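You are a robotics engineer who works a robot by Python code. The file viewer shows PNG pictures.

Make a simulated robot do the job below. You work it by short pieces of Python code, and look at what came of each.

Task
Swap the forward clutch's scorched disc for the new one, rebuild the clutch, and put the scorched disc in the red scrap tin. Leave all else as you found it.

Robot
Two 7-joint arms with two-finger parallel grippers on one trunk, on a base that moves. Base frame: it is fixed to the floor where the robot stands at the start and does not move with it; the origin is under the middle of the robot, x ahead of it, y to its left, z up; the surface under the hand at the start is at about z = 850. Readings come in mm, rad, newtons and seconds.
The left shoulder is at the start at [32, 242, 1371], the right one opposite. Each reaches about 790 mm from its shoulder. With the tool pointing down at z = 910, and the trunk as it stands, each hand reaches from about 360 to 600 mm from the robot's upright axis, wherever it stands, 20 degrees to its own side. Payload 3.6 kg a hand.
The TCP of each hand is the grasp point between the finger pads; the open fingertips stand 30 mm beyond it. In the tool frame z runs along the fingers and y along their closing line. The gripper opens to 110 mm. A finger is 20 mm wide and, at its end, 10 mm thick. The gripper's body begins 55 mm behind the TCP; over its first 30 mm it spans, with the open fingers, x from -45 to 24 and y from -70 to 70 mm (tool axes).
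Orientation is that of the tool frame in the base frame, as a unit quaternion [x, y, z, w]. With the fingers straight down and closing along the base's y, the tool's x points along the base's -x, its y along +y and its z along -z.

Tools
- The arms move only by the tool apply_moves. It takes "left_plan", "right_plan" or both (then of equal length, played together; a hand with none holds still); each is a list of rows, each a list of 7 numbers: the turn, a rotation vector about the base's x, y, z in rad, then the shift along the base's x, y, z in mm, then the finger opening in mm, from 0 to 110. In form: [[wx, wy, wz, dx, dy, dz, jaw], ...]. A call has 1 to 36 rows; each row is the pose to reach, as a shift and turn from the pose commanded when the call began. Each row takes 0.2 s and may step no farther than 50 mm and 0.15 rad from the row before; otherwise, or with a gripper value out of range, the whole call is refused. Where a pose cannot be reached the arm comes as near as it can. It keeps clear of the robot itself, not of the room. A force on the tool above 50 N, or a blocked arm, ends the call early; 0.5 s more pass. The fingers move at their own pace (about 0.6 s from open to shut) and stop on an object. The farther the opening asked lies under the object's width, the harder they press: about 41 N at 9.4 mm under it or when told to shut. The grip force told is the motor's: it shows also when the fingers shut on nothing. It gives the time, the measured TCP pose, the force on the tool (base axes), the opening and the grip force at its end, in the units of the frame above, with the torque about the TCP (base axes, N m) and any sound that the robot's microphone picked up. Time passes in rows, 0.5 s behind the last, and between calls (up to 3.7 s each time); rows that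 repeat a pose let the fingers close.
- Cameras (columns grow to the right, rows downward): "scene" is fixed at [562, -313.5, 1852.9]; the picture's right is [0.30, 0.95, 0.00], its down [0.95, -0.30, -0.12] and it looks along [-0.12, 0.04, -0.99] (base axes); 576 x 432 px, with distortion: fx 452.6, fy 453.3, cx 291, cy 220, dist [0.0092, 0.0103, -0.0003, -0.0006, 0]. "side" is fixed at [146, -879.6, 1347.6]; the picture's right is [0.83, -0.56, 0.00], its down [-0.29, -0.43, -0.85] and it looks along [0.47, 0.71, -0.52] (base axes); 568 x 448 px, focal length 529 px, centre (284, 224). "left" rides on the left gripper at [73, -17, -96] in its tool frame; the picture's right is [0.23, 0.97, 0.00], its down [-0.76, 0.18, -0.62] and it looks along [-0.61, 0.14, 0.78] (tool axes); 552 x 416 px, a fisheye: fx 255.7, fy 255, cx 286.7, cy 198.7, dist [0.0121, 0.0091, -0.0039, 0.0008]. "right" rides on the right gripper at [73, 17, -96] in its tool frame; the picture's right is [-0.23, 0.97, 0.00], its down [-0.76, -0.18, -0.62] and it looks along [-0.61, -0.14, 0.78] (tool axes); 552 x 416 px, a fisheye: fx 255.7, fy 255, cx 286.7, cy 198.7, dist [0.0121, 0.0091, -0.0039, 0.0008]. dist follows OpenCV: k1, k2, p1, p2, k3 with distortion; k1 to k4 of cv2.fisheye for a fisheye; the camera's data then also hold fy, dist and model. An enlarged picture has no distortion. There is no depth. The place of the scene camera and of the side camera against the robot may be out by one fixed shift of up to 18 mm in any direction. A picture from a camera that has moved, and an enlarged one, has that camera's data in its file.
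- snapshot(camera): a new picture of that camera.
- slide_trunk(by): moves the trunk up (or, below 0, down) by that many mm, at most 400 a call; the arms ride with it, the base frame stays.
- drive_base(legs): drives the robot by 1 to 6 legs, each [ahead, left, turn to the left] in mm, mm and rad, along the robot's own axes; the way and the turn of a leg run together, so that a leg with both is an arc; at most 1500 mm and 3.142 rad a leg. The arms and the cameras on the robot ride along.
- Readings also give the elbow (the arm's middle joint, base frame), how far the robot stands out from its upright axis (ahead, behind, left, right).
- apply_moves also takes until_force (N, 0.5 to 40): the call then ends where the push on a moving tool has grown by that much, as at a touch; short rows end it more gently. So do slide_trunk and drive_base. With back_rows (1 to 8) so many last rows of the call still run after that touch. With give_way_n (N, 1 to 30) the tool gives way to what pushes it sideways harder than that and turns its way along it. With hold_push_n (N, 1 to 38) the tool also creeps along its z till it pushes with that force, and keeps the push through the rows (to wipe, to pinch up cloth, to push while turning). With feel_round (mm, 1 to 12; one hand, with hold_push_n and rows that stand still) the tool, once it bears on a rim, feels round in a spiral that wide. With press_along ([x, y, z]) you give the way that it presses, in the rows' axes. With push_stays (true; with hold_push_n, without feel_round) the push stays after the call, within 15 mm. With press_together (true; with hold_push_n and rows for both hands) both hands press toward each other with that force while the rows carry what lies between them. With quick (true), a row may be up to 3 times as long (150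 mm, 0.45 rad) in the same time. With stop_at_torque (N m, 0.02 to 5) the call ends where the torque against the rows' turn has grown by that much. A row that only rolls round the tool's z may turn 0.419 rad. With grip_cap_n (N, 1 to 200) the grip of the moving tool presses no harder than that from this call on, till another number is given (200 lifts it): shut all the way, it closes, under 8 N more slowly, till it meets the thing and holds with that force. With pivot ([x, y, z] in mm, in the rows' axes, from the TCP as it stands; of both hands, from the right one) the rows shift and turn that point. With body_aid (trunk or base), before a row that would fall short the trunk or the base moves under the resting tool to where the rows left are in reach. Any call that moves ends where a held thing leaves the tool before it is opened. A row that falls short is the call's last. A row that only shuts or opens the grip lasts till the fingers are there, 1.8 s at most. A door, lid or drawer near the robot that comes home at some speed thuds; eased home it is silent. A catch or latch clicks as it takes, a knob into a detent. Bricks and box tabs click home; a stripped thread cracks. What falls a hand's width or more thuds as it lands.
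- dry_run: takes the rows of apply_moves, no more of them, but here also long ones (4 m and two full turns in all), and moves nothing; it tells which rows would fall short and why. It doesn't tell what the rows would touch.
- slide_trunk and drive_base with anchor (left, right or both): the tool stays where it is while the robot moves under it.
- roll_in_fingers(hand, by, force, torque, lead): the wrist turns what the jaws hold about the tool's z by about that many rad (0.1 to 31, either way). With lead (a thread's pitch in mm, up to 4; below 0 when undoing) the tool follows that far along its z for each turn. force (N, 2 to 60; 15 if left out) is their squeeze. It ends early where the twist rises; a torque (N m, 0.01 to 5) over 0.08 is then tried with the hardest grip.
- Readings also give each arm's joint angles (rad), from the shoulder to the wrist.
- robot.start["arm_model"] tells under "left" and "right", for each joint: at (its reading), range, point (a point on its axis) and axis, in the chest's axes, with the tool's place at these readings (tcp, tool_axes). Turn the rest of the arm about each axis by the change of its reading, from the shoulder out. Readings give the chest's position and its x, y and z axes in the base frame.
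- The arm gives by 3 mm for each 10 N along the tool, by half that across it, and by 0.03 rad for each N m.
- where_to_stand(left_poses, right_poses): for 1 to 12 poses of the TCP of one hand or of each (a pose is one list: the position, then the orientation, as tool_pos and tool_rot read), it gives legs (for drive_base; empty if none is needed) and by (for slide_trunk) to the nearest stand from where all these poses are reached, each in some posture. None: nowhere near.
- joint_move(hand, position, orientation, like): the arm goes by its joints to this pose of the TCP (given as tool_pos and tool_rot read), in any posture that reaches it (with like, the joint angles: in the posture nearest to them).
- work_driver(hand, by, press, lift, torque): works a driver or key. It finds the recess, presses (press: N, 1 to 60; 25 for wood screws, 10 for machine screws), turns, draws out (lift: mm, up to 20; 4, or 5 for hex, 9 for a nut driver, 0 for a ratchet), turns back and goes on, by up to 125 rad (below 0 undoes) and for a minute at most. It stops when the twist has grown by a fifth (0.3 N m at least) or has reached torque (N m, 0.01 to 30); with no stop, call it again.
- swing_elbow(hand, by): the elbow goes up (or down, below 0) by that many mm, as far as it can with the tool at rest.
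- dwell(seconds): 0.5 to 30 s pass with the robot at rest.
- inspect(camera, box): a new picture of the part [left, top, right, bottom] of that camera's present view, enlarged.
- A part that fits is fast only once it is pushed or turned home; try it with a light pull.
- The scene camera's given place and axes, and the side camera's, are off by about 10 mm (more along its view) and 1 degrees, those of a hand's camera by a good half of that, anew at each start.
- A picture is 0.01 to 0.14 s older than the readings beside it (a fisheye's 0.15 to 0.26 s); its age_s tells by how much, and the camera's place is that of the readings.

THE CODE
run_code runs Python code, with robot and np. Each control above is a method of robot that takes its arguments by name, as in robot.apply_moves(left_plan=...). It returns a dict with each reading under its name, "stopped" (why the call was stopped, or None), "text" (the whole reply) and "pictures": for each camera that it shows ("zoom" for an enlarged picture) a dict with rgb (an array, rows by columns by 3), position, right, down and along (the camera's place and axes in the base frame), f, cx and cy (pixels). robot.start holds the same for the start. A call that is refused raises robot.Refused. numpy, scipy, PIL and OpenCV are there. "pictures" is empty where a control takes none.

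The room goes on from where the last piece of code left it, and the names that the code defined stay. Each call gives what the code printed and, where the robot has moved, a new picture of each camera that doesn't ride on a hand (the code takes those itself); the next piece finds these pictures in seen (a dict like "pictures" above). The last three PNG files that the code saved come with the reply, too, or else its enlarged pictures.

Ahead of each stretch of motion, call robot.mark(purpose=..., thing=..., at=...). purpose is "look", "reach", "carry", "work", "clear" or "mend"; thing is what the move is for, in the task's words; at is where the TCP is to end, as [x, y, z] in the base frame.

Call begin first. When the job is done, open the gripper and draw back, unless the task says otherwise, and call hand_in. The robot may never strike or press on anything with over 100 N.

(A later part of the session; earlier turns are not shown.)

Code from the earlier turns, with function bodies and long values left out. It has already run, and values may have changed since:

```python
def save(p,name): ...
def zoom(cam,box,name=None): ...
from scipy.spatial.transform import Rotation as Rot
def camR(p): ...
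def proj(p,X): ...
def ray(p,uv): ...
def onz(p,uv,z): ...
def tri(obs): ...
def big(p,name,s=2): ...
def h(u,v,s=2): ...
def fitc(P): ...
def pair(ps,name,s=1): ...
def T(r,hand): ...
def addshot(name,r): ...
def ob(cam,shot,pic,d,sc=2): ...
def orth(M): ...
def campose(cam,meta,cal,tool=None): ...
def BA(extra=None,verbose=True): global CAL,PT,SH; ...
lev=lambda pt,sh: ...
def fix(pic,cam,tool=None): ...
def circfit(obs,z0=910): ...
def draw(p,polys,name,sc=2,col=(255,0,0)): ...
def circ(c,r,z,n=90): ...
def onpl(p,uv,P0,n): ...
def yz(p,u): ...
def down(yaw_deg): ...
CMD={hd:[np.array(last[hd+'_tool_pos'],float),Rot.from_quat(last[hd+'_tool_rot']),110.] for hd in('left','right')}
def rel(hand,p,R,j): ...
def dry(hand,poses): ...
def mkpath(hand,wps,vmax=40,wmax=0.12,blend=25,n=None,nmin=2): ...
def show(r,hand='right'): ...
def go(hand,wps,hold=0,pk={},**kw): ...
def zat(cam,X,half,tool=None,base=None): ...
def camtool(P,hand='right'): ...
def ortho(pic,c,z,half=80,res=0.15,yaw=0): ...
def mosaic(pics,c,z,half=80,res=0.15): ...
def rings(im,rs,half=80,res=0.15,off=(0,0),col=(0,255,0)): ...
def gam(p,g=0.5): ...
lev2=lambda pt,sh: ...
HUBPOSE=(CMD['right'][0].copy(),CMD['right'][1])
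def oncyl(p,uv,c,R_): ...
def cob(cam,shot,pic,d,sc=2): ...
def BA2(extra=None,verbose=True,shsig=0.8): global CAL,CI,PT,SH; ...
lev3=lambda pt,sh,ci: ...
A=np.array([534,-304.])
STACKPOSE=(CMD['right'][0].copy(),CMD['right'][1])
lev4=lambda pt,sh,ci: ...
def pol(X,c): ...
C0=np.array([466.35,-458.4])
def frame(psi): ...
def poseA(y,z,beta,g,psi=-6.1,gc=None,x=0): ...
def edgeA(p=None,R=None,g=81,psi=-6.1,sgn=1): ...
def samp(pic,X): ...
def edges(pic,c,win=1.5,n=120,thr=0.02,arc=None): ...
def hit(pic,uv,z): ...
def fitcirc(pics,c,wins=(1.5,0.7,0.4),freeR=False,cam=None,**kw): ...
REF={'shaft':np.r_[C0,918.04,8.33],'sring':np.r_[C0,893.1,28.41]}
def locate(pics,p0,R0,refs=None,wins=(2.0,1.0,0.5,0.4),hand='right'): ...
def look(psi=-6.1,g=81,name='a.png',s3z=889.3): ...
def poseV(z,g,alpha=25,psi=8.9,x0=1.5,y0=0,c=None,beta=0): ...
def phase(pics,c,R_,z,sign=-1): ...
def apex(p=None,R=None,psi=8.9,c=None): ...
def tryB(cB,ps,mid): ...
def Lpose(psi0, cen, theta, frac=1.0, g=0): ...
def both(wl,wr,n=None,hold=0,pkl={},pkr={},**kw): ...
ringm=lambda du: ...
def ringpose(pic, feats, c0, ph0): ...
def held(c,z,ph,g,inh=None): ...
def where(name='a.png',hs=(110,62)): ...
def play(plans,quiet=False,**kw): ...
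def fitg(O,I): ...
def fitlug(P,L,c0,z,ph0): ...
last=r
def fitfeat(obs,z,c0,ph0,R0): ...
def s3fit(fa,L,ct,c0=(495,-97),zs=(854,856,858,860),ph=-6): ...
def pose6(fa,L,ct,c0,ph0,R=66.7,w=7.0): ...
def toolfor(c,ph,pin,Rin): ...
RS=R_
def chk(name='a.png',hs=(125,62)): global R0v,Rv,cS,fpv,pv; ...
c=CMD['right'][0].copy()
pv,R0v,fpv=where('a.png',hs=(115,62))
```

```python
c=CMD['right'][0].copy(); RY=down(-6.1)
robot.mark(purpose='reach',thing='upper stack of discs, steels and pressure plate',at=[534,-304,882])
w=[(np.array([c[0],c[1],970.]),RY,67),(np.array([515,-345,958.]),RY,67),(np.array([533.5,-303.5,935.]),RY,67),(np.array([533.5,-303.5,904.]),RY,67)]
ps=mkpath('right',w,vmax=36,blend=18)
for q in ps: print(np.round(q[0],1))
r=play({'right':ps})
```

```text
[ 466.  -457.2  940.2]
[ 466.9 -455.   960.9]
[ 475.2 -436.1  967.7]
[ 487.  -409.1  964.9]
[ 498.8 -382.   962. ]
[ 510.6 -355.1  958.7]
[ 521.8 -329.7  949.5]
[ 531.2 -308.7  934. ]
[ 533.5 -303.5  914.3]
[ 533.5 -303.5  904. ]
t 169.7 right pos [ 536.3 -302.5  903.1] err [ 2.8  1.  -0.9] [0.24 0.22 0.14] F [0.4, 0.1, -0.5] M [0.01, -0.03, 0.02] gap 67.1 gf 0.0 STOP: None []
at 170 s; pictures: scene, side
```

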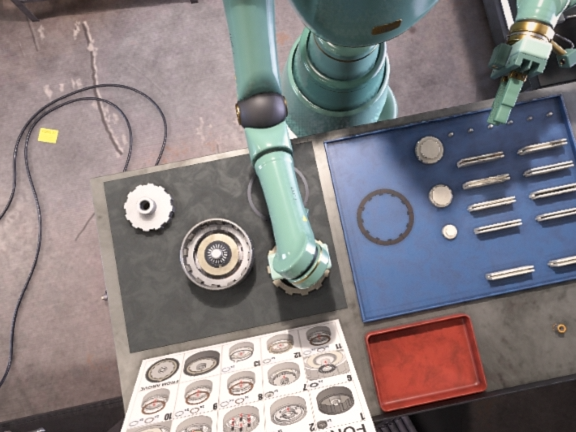

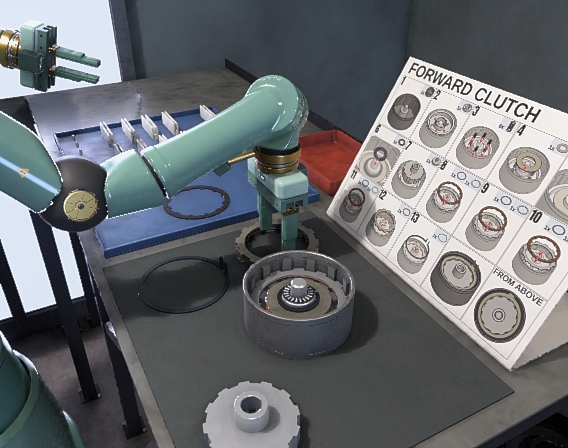

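```python
tl=T(last,'right')
a=zat('right',np.array([534,-304,866.]),125,tool=tl)
ct=camtool(a); print(ct[0], tl[0])
fa=fix(a,'right',ct)
big(gam(fa,0.7),'a.png')
z=zoom('side',[335,50,568,340]); big(z,'b.png')
```

```text
[ 534.53465023 -302.54404885  903.17578917] [ 536.3 -302.5  903.1]
at 170 s; pictures: a.png, b.png
```

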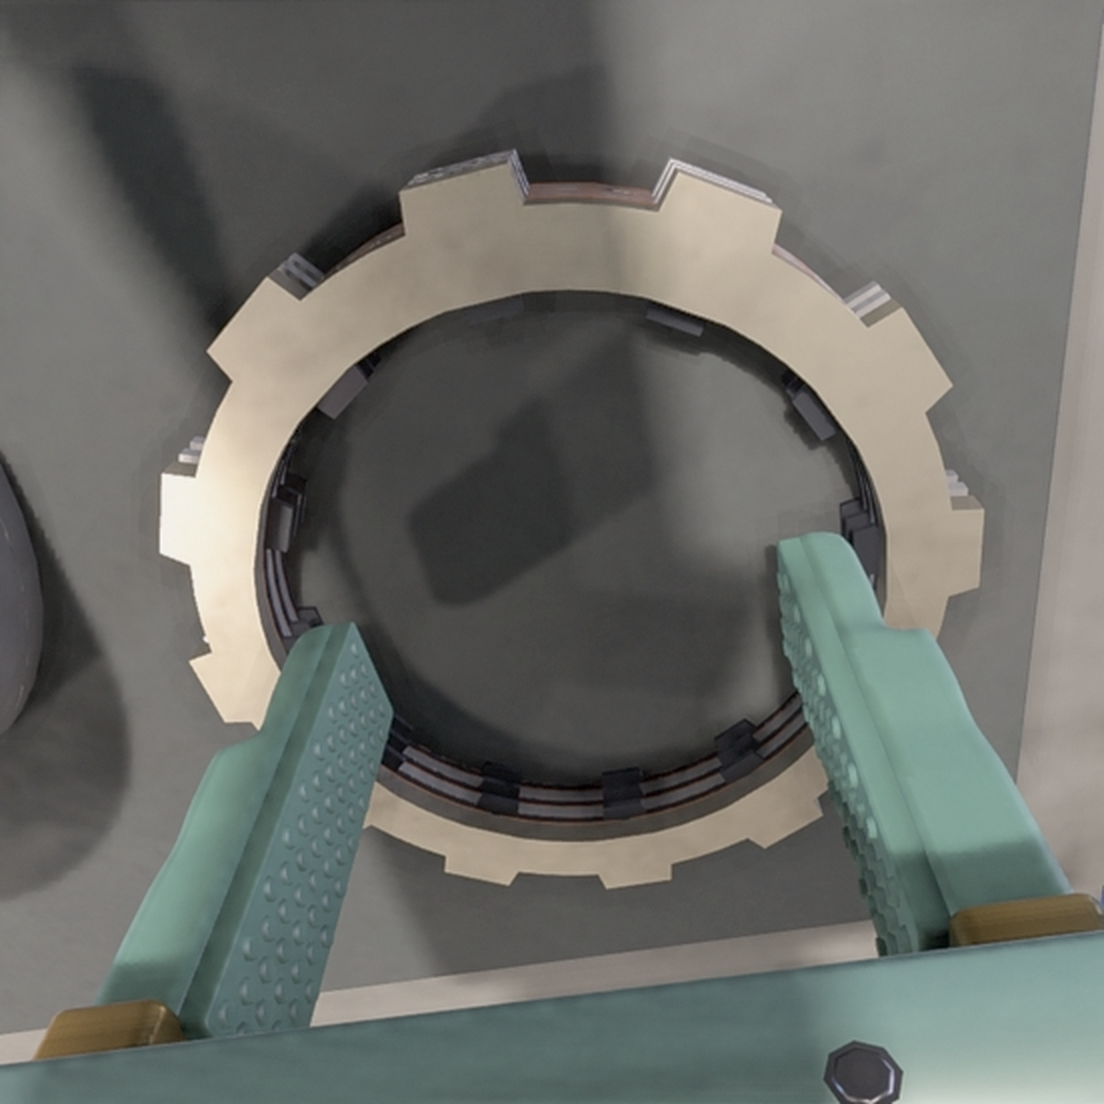

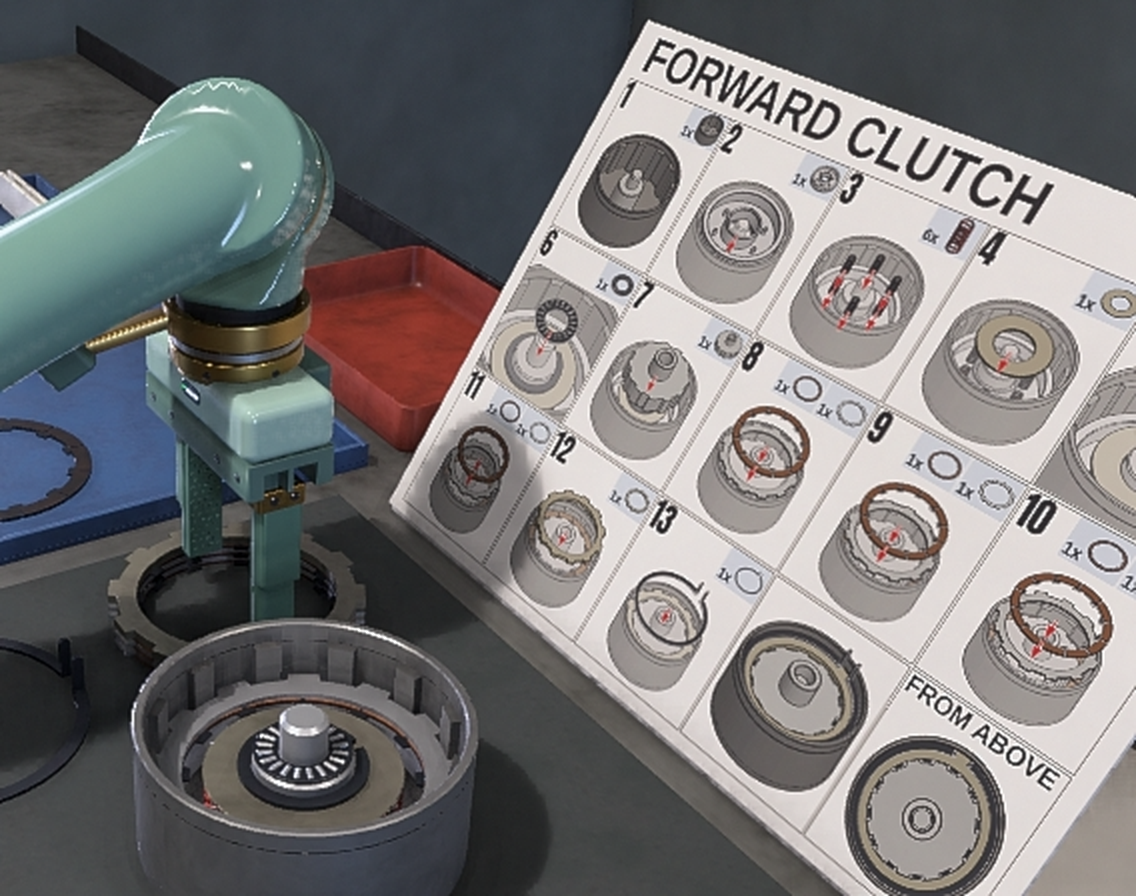

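```python
L=[((400,192),(510,163)),((678,170),(781,210)),((903,307),(953,385)),((984,508),(979,588)),((268,277),(207,350)),((162,474),(160,553)),((444,871),(510,885)),((607,889),(672,880)),((765,848),(823,816))]
cA,phA=s3fit(fa,L,ct,c0=(534,-304),zs=(864,866,868,870,872)); print(cA,phA,'minus tcp',cA-ct[0], 'tool yaw', Rot.from_matrix(ct[1]).as_euler('zyx',degrees=True))
tee=[(fa,((647,320),(698,335))),(fa,((792,402),(822,440))),(fa,((333,418),(368,385))),(fa,((294,510),(285,551))),(fa,((480,800),(517,804))),(fa,((604,808),(641,803)))]
print(fitfeat(tee,cA[2]-5.3,(534,-304),-6,48.4))
```

```text
0.07
[ 535.06       -302.77        869.41747573] -6.09 minus tcp [  0.52534977  -0.22595115 -33.75831345] tool yaw [-173.92616465   -0.32007215 -179.91276457]
(array([ 534.96, -302.87,   -6.11,   48.38]), np.float64(0.1))
at 170 s; pictures: none, as the robot has not moved
```

```python
c=CMD['right'][0].copy()+np.array([0.5,-0.2,0])
r=play({'right':[(c+[0,0,-dz],RY,67) for dz in (3.5,8,12.5,16,18.3,19.6,20.6,21.6,22.6,23.6,24.6)]},until_force=3)
print(CMD['right'][0])
```

```text
t 172.3 right pos [ 536.8 -303.1  883.5] err [2.8 0.6 0. ] [0.01 0.11 0.03] F [-0.6, -0.1, 1.7] M [-0.08, 0.03, -0.05] gap 67.1 gf 0.1 STOP: stopped in row 11 (right hand): the force on the tool changed by as much as was asked; the commanded pose now lies on the row's line, as far along as the tool got []
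[ 534.  -303.7  883.5]
at 172 s; pictures: scene, side
```

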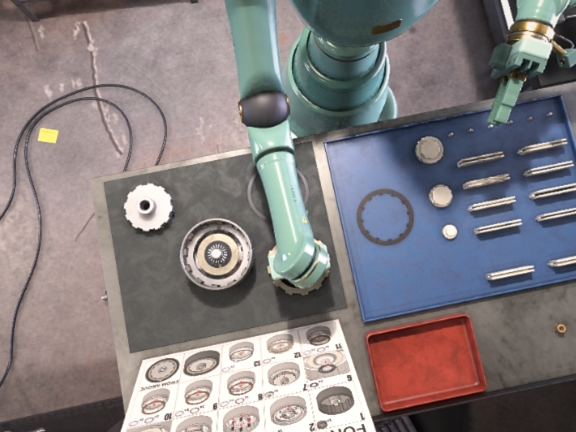

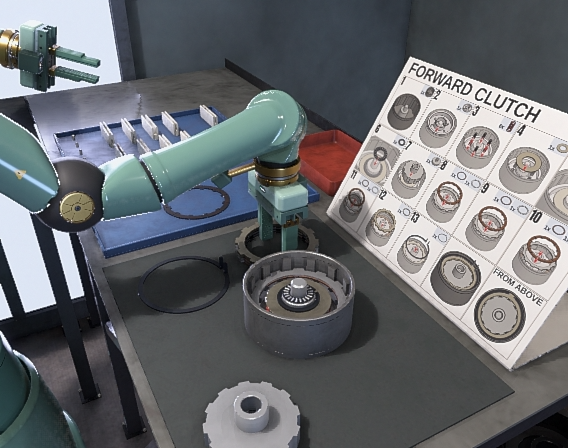

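```python
tl=T(last,'right')
a=zat('right',np.array([534,-304,866.]),140,tool=tl)
ct=camtool(a); print(ct[0], tl[0])
fa=fix(a,'right',ct)
big(gam(fa,0.7),'a.png')
```

```text
[ 534.37557793 -304.29250786  881.84377336] [ 536.8 -303.1  883.5]
at 172 s; pictures: a.png
```

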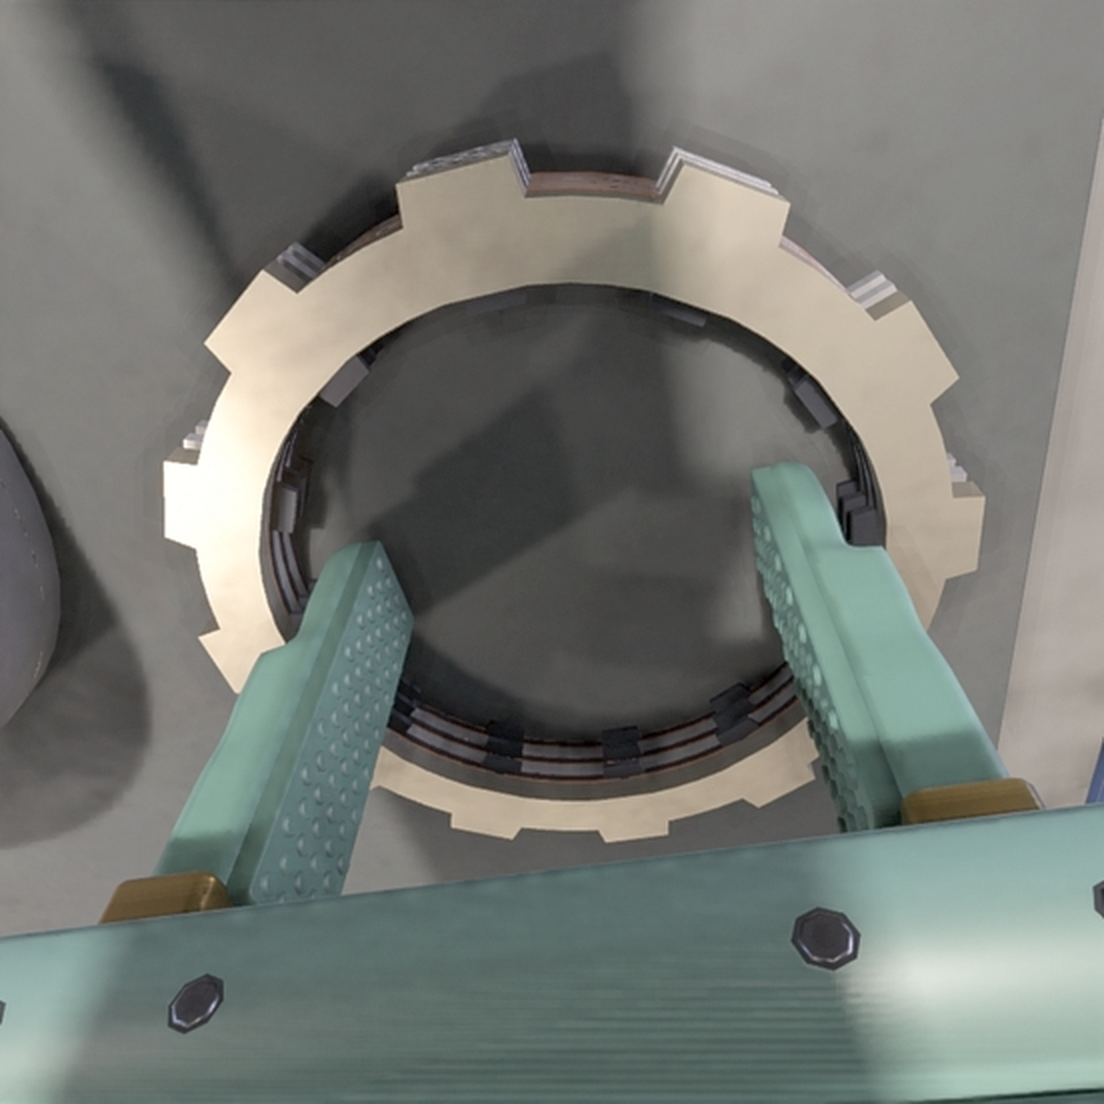

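```python
L=[((396,184),(511,153)),((683,163),(789,203)),((910,301),(959,379)),((985,496),(977,571)),((264,270),(204,343)),((164,461),(164,537)),((450,827),(512,839)),((607,842),(668,834)),((760,807),(816,778))]
cA,phA=s3fit(fa,L,ct,c0=(534,-304),zs=(864,866,868,870,872)); d=cA-ct[0]; print(cA,phA,'minus tcp',d)
if np.hypot(d[0],d[1])<1.6 and -13.4<d[2]<-11.8:
    c=CMD['right'][0].copy()
    r=play({'right':[(c,RY,73),(c,RY,78),(c,RY,85),(c,RY,85)]})
```

```text
0.12
[ 534.38       -303.74        868.84552846] -6.12 minus tcp [ 4.42207375e-03  5.52507856e-01 -1.29982449e+01]
t 178.3 right pos [ 536.3 -302.7  883.7] err [2.3 1.  0.2] [0.12 0.11 0.03] F [0.3, 2.2, 1.1] M [0.02, -0.02, -0.01] gap 77.7 gf 0.1 STOP: None []
at 178 s; pictures: scene, side
```

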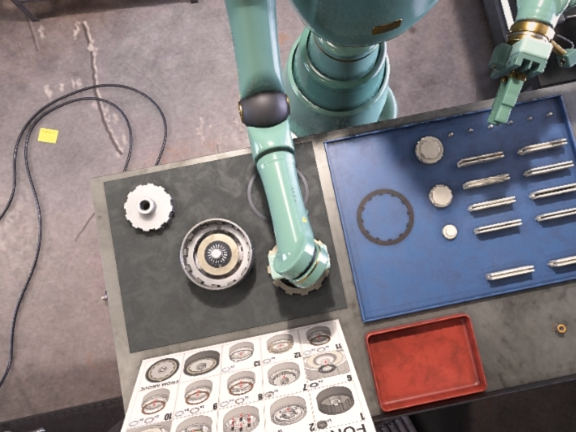

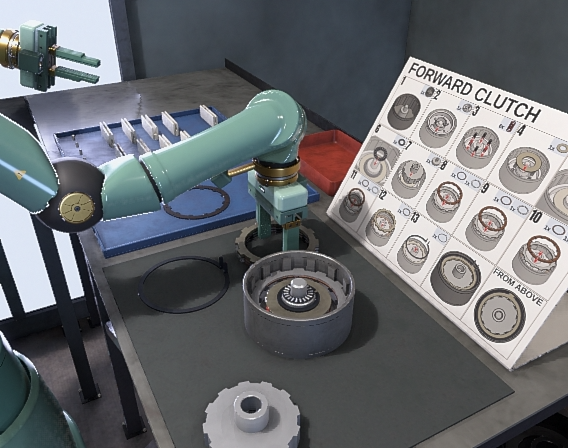

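```python
robot.mark(purpose='carry',thing='upper stack back into the drum',at=[466,-458,920])
c=CMD['right'][0].copy()
tg=np.array([C0[0]-0.9,C0[1]+0.9,955.5])
pre=[(c+[0,0,dz],RY,85) for dz in (2,6)]
CMD_save=CMD['right'][0].copy(); CMD['right'][0]=pre[-1][0].copy()
w=[(np.array([c[0],c[1],968.]),RY,85),(np.array([tg[0],tg[1],968.]),RY,85),(tg,RY,85)]
ps=pre+mkpath('right',w,vmax=22,blend=18)
CMD['right'][0]=CMD_save
for q in ps: print(np.round(q[0],1), round(np.linalg.norm(q[0][:2]-C0[:2]),1))
r=play({'right':ps})
```

```text
[ 534.  -303.7  885.5] 168.8
[ 534.  -303.7  889.5] 168.8
[ 534.  -303.7  895.3] 168.8
[ 534.  -303.7  907.9] 168.8
[ 534.  -303.7  926. ] 168.8
[ 534.  -303.7  944.6] 168.8
[ 532.8 -306.4  960.3] 165.9
[ 528.2 -316.8  967.5] 154.5
[ 520.7 -333.4  968. ] 136.3
[ 513.2 -350.5  968. ] 117.7
[ 505.6 -367.5  968. ] 99.0
[ 498.  -384.5  968. ] 80.4
[ 490.4 -401.5  968. ] 61.7
[ 482.8 -418.6  968. ] 43.1
[ 475.2 -435.6  968. ] 24.5
[ 468.9 -449.8  965.5] 9.0
[ 465.4 -457.5  961.3] 1.3
[ 465.4 -457.5  955.5] 1.3
t 182.4 right pos [ 467.6 -457.2  952.3] err [ 2.1  0.3 -3.2] [0.24 0.22 0.03] F [0.5, -0.5, -4.9] M [-0.01, -0.04, -0.02] gap 77.7 gf 0.3 STOP: None []
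at 182 s; pictures: scene, side
```

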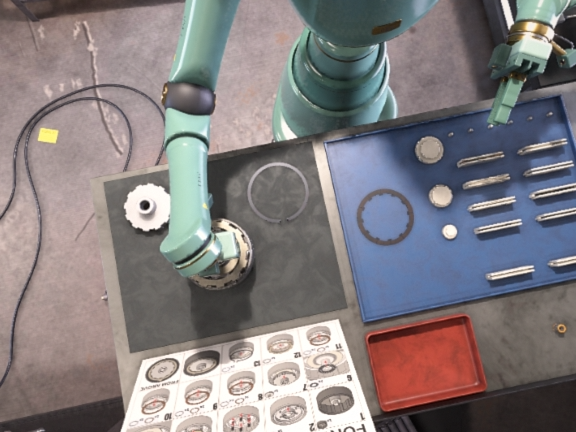

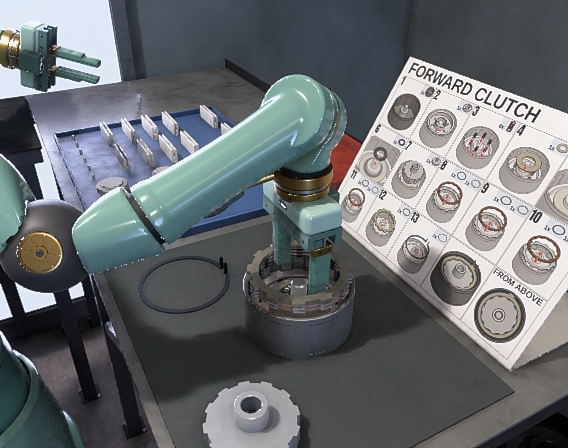

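```python
pv,R0v,fpv=where('a.png',hs=(150,62))
z=zat('side',np.array([C0[0],C0[1],925.]),55); big(z,'b.png')
```

```text
vision [ 467.18 -459.2   951.47] [16, 3, 63, 69] 0.059 minus cmd [ 1.73 -1.7  -4.03] rot err [0.1  0.26 0.02]
at 185 s; pictures: a.png, b.png
```

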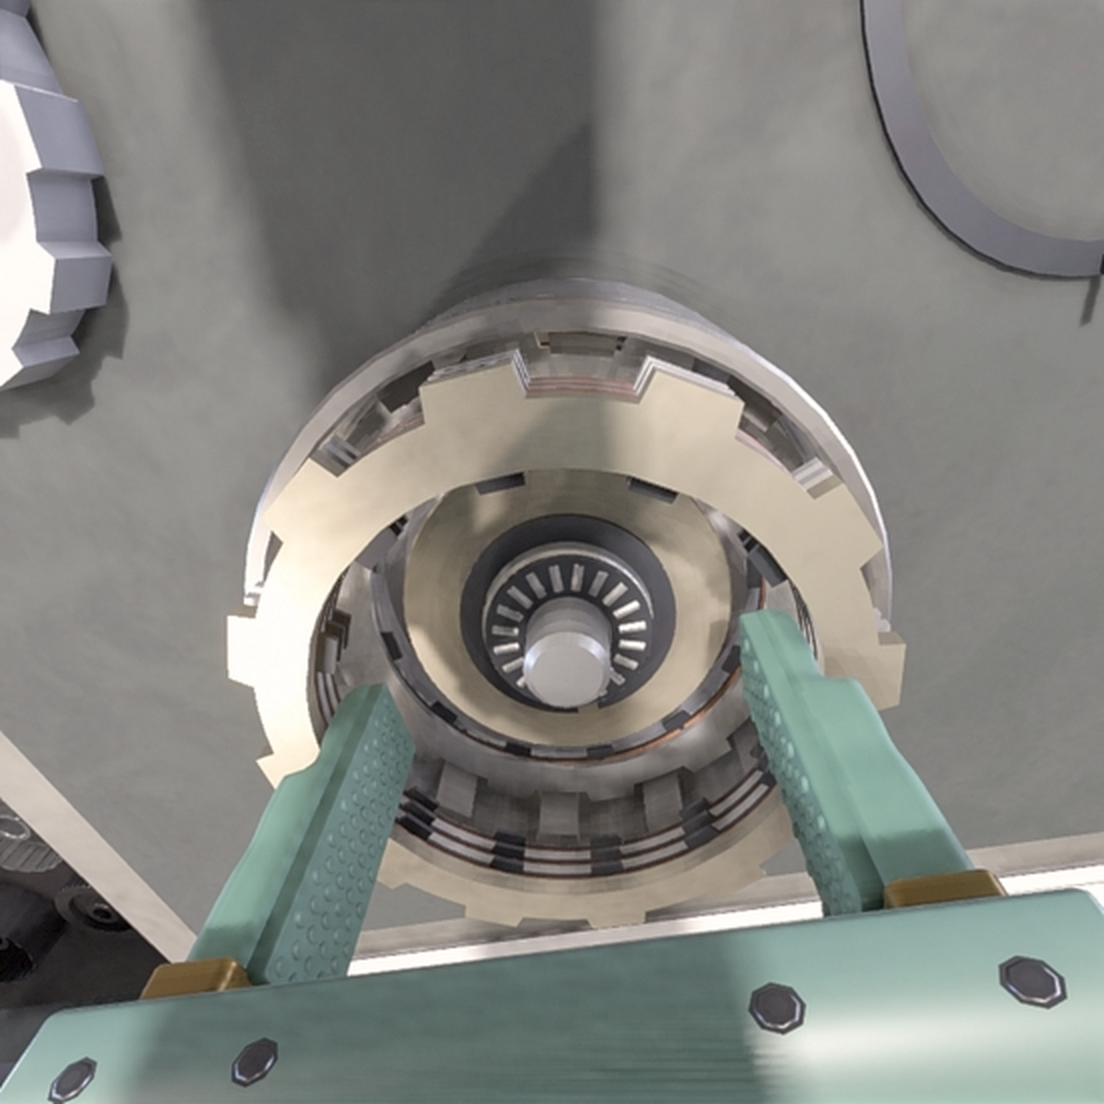

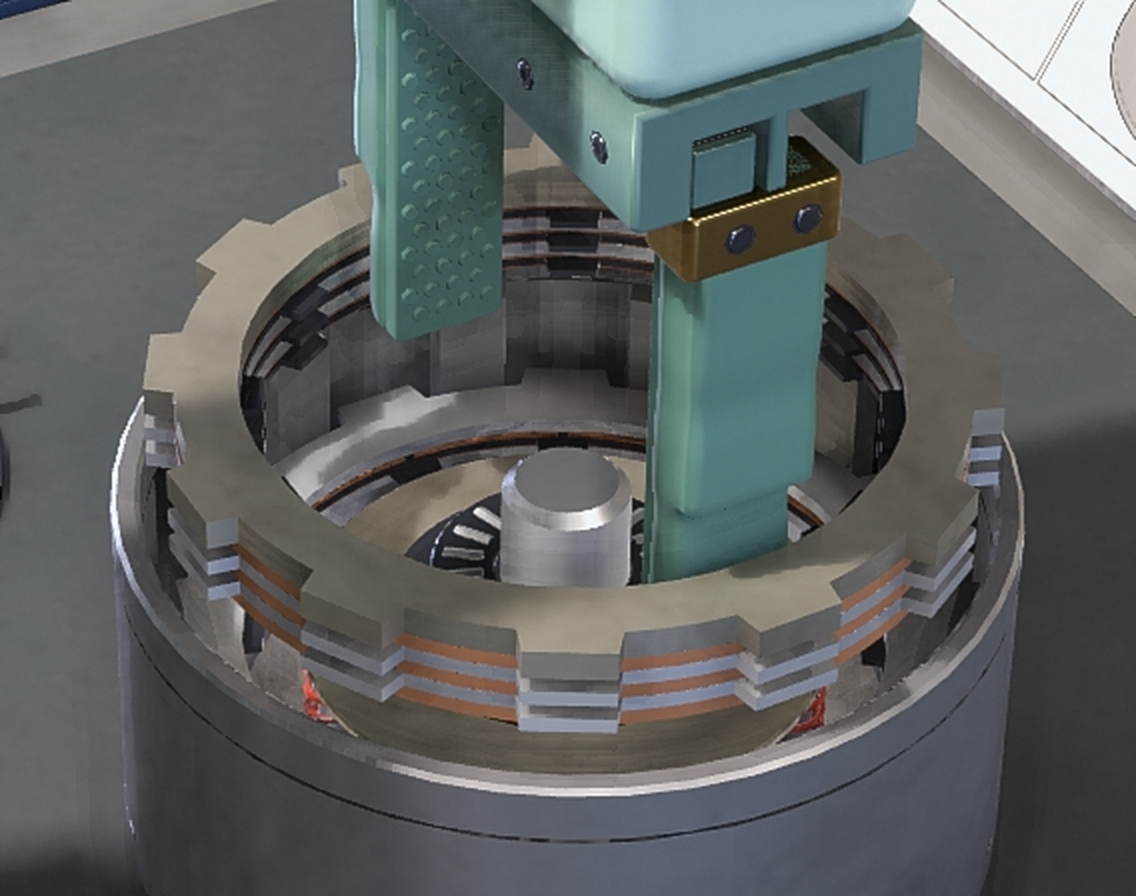

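```python
L=[((419,386),(510,362)),((656,370),(744,403)),((843,485),(882,549)),((905,645),(900,705)),((309,459),(263,517)),((228,616),(228,677)),((466,916),(518,926)),((597,927),(645,921))]
Rv=Rot.from_matrix(R0v) if not isinstance(R0v,Rot) else R0v
cA,phA=s3fit(fpv[0],L,None,c0=C0,zs=(934,936,938,940,942)); print(cA,phA,'in tool',Rv.inv().apply(cA-pv))
pin=Rv.inv().apply(cA-pv); Rin=Rv.inv()*Rot.from_euler('z',phA,degrees=True)
chk(hs=(95,50))
print(REF)
```

```text
0.22
[ 467.65       -459.03        937.93495935] -5.93 in tool [-0.5094382   0.2059337  13.53309345]
vision [ 466.41 -458.92  952.57] [69, 46, 77, 91] 0.042 minus cmd [ 0.96 -1.42 -2.93] rot err [0.1  0.26 0.02]
centre off [ 0.52 -0.34] z 939.04 angles [-5.93  0.    0.  ]
{'shaft': array([ 466.35, -458.4 ,  918.04,    8.33]), 'sring': array([ 466.35, -458.4 ,  893.1 ,   28.41])}
at 187 s; pictures: a.png
```

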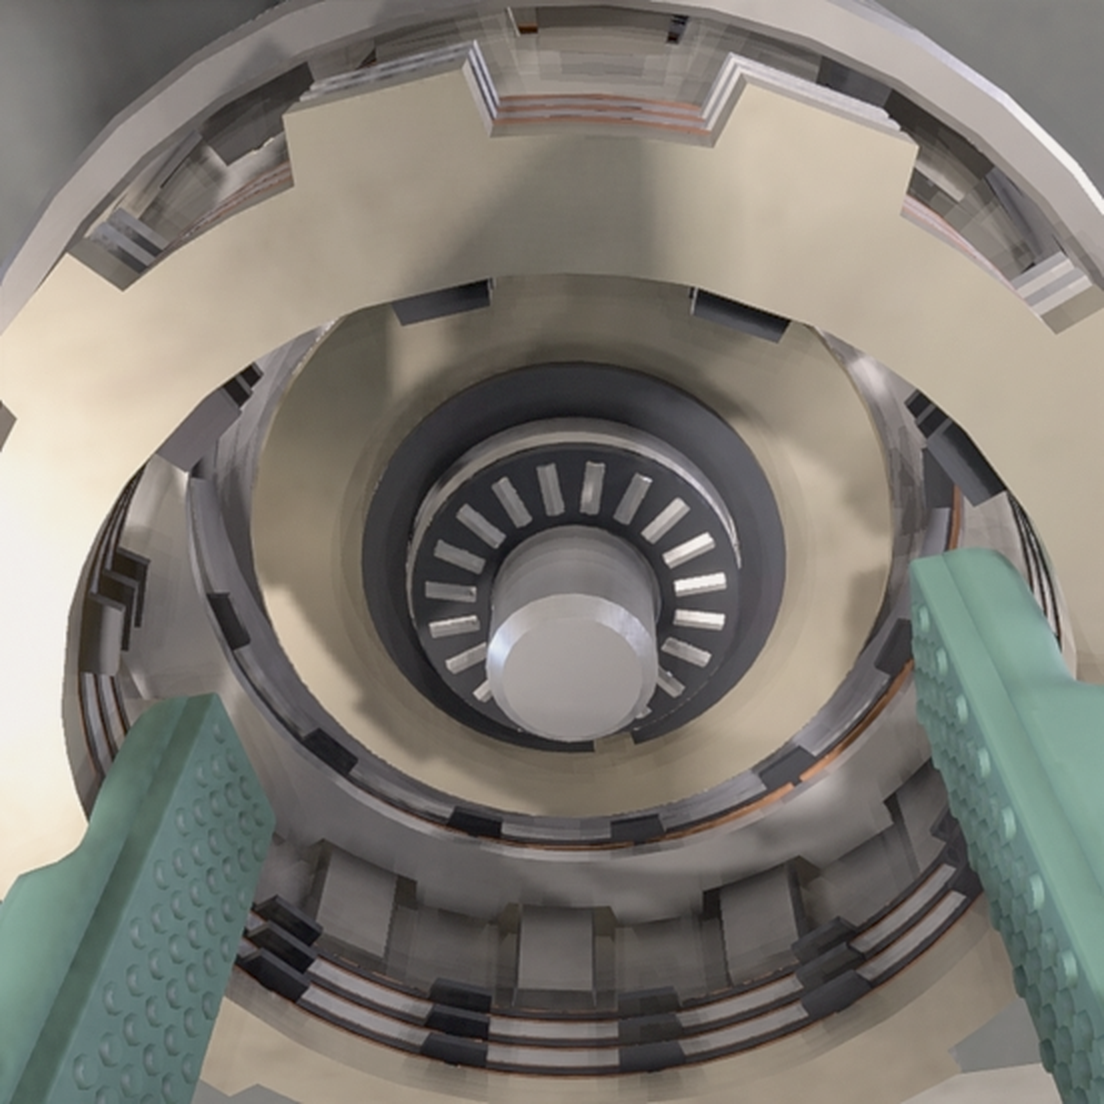

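```python
pin=np.array([-0.2,0.05,13.1])
c=CMD['right'][0].copy()+np.array([-0.2,-0.1,0])
r=play({'right':[(c+[0,0,-dz],RY,85) for dz in (2,4.5,7,9,11,13)]},until_force=3.5)
```

```text
t 190.7 right pos [ 467.7 -458.   941.4] err [ 2.4 -0.4 -1.1] [0.13 0.22 0.03] F [0.4, 0.7, -5.2] M [0.05, -0.02, 0.02] gap 77.7 gf 0.0 STOP: None []
at 191 s; pictures: scene, side
```

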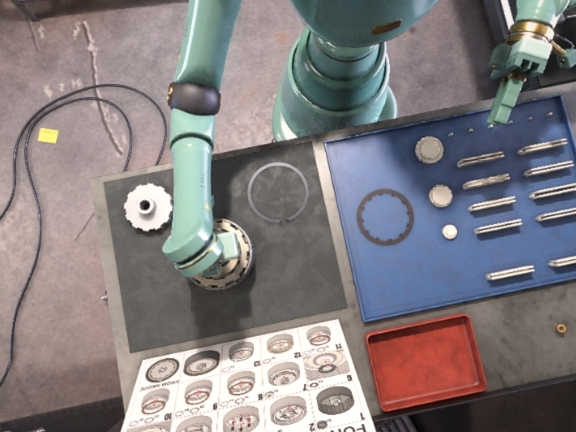

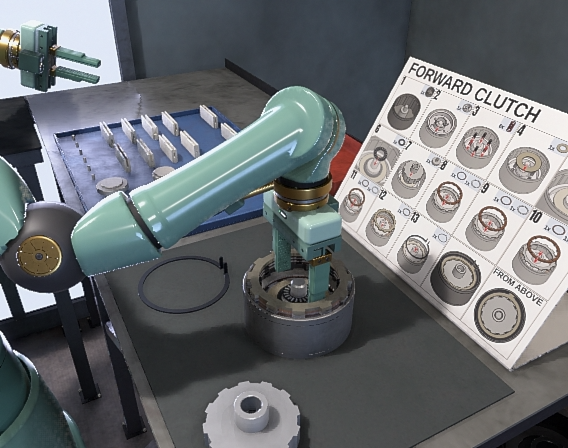

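```python
chk(hs=(100,52))
```

```text
vision [ 466.4  -458.42  939.94] [58, 57, 84, 90] 0.025 minus cmd [ 1.15 -0.82 -2.56] rot err [0.1  0.23 0.03]
centre off [0.2  0.03] z 926.84 angles [-5.92 -0.03  0.  ]
at 193 s; pictures: a.png
```

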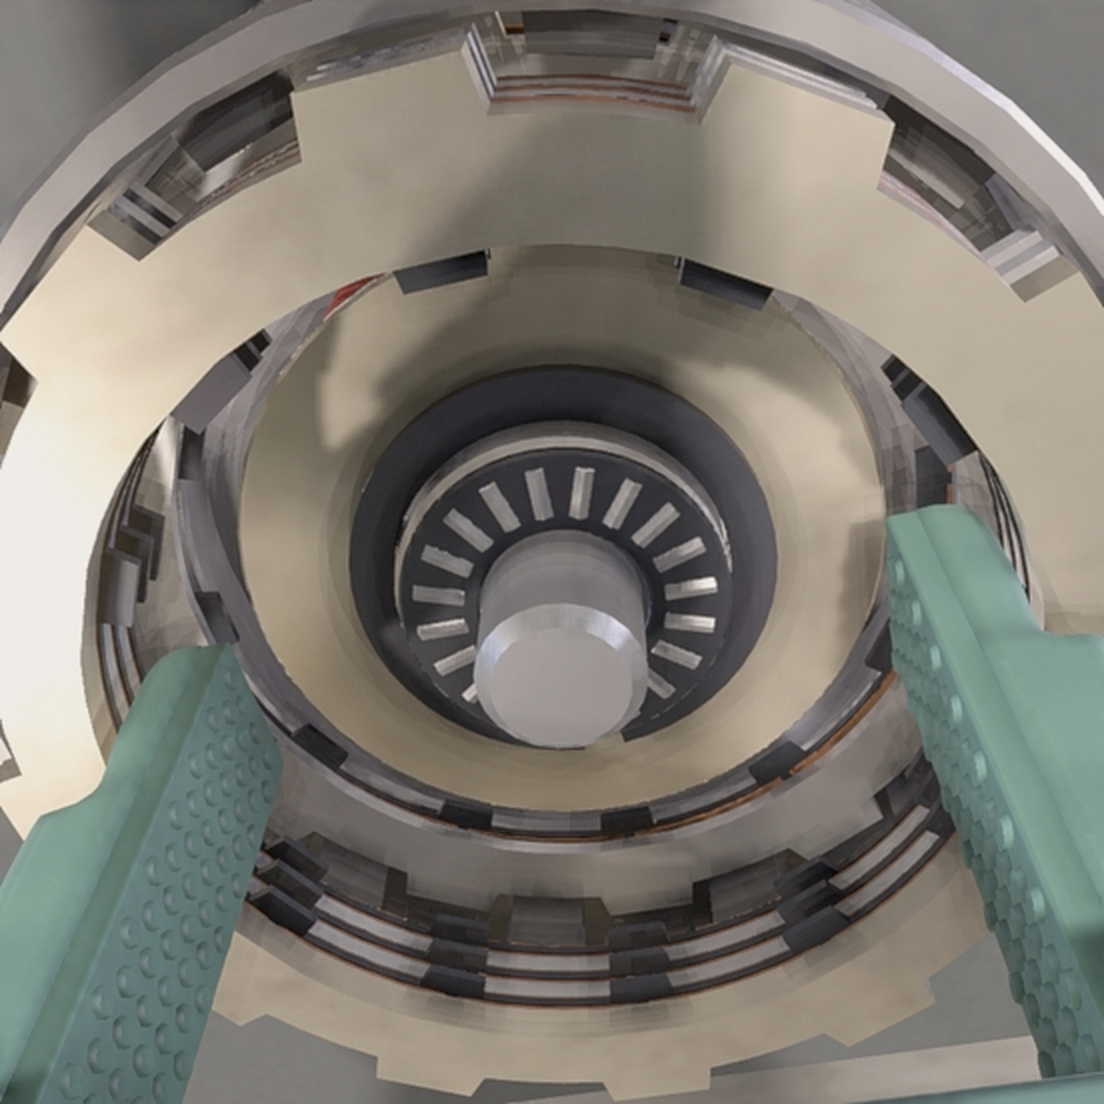

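```python
c=CMD['right'][0].copy()
dzs=(1.5,3,4.5,6.2,8,10,12,14,15.8,17.3,18.6,19.8,21,22.2,23.4)
r=play({'right':[(c+np.array([-0.5,-0.2,0])*min(1,dz/12)+[0,0,-dz],RY,85) for dz in dzs]},until_force=3.5)
print(CMD['right'][0])
```

```text
t 198.7 right pos [ 467.2 -458.5  920.5] err [ 2.4 -0.7 -0. ] [0.01 0.11 0.03] F [-2.1, -0.1, 1.1] M [-0.01, 0.06, 0.0] gap 77.7 gf 0.0 STOP: stopped in row 15 (right hand): the force on the tool changed by as much as was asked; the commanded pose now lies on the row's line, as far along as the tool got []
[ 464.75 -457.8   920.51]
at 199 s; pictures: scene, side
```

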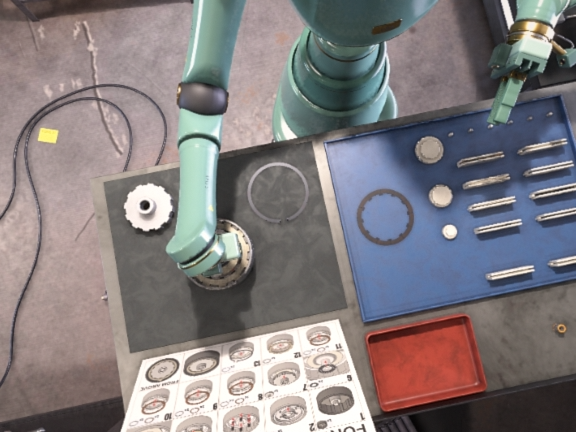

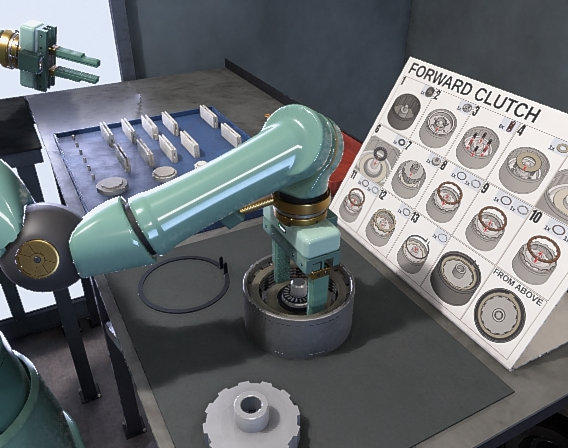

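```python
chk(hs=(118,58))
```

```text
vision [ 465.94 -458.31  920.23] [65, 47, 87, 81] 0.004 minus cmd [ 1.19 -0.51 -0.28] rot err [-0.02  0.18  0.01]
centre off [-0.25  0.11] z 907.13 angles [-5.94 -0.08 -0.12]
at 201 s; pictures: a.png
```

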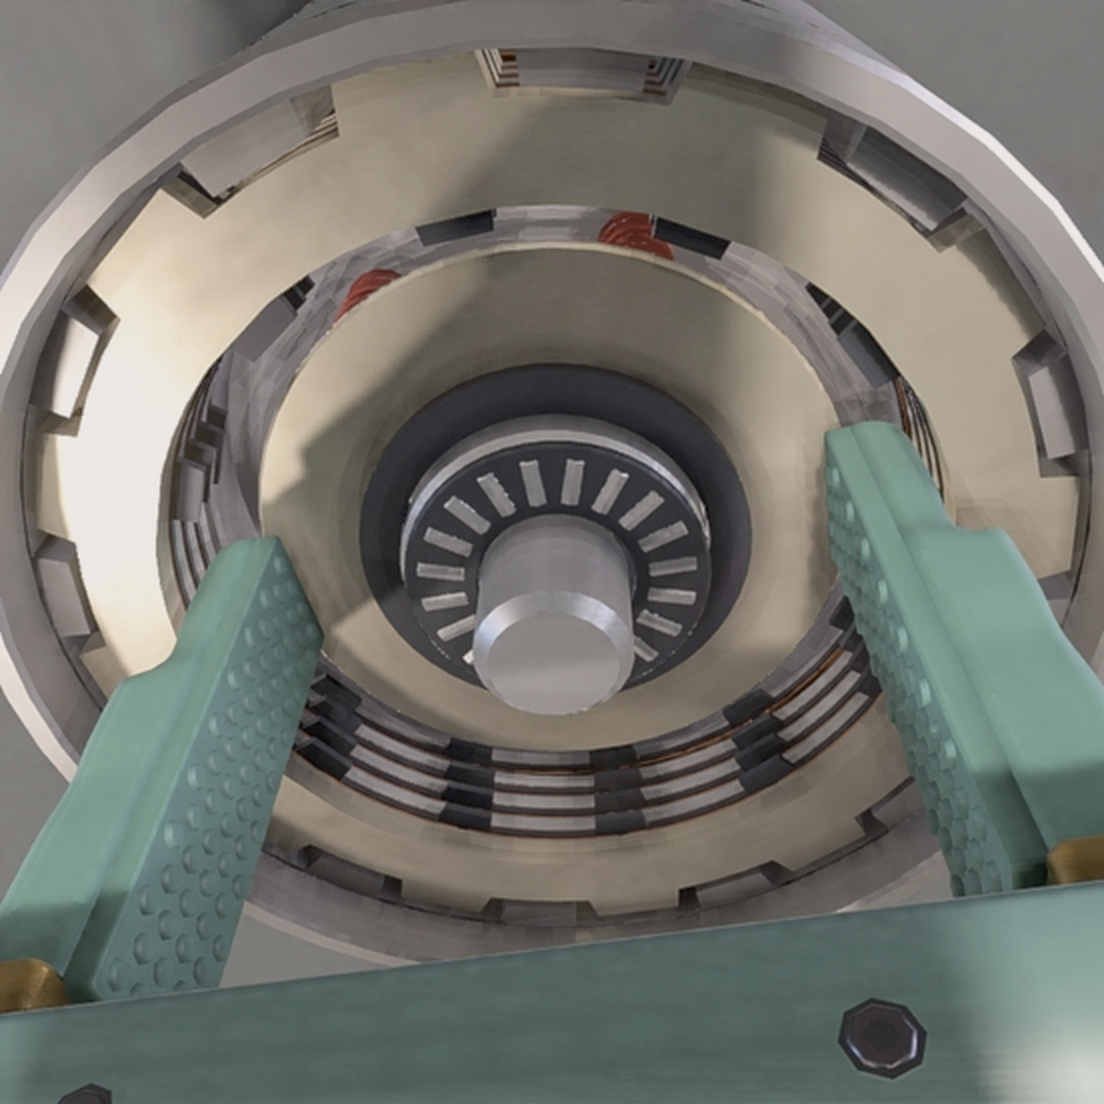

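```python
robot.mark(purpose='clear',thing='upper stack',at=[465,-458,966])
c=CMD['right'][0].copy()
r=play({'right':[(c+[0,0,0.3],RY,76),(c+[0,0,1.2],RY,66),(c+[0,0,5],RY,58)]})
print(HUBPOSE)
hp=HUBPOSE[0]; RH=down(-5.9)
robot.mark(purpose='reach',thing='clutch hub',at=[float(x) for x in hp])
w=[(np.array([c[0],c[1],972.]),RY,58),(np.array([hp[0]+20,hp[1]+16,966.]),RH,58),(np.array([hp[0],hp[1],955.]),RH,58),(np.array([hp[0],hp[1],940.]),RH,58)]
ps=mkpath('right',w,vmax=36,blend=16)
for q in ps: print(np.round(q[0],1))
r=play({'right':ps})
```

```text
t 202.4 right pos [ 465.4 -457.4  926.6] err [0.6 0.4 1.1] [0.01 0.11 0.03] F [0.4, 0.6, 0.2] M [0.01, -0.02, 0.0] gap 58.4 gf 0.0 STOP: None []
(array([ 323.3, -574.6,  910.9]), Rotation.from_matrix(array([[-0.99470282,  0.10279254,  0.        ],
                            [ 0.10279254,  0.99470282,  0.        ],
                            [ 0.        ,  0.        , -1.        ]])))
[ 464.8 -457.8  935.9]
[ 464.5 -458.   959. ]
[ 451.5 -468.8  971.3]
[ 428.4 -487.9  970.2]
[ 405.4 -507.   969.1]
[ 382.4 -526.2  967.9]
[ 359.4 -545.3  966.8]
[ 336.9 -563.7  962. ]
[ 324.1 -574.   949.8]
[ 323.3 -574.6  940. ]
t 204.8 right pos [ 326.2 -573.7  940. ] err [2.9 0.9 0. ] [ 0.34 -0.13 -0.06] F [-0.1, -0.9, 0.5] M [0.03, -0.02, 0.0] gap 58.4 gf 0.1 STOP: None []
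at 205 s; pictures: scene, side
```

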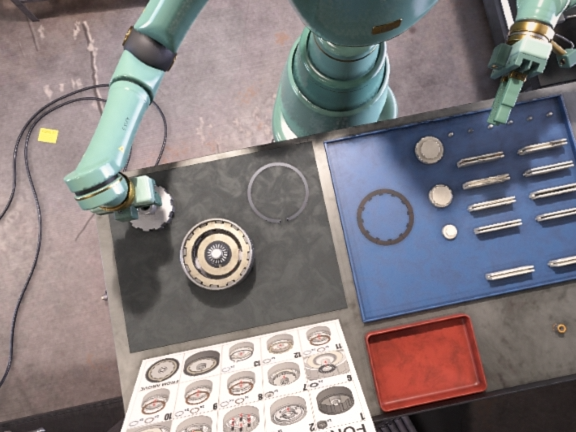

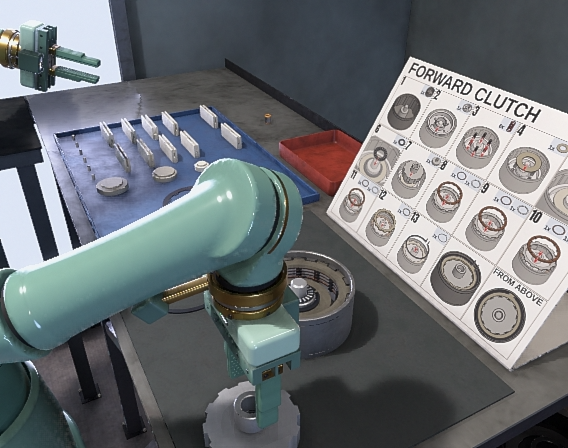

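```python
tl=T(last,'right')
a=zat('right',np.array([hp[0],hp[1],880.]),100,tool=tl)
ct=camtool(a); print(ct[0], tl[0])
fa=fix(a,'right',ct)
big(gam(fa,1.0),'a.png')
s=zat('scene',np.array([C0[0],C0[1],900.]),40); big(gam(s,0.7),'b.png')
s2=zat('side',np.array([C0[0],C0[1],900.]),50); big(gam(s2,0.7),'c.png')
```

```text
[ 323.85230065 -574.79406836  940.08370232] [ 326.2 -573.7  940. ]
at 205 s; pictures: a.png, b.png, c.png
```

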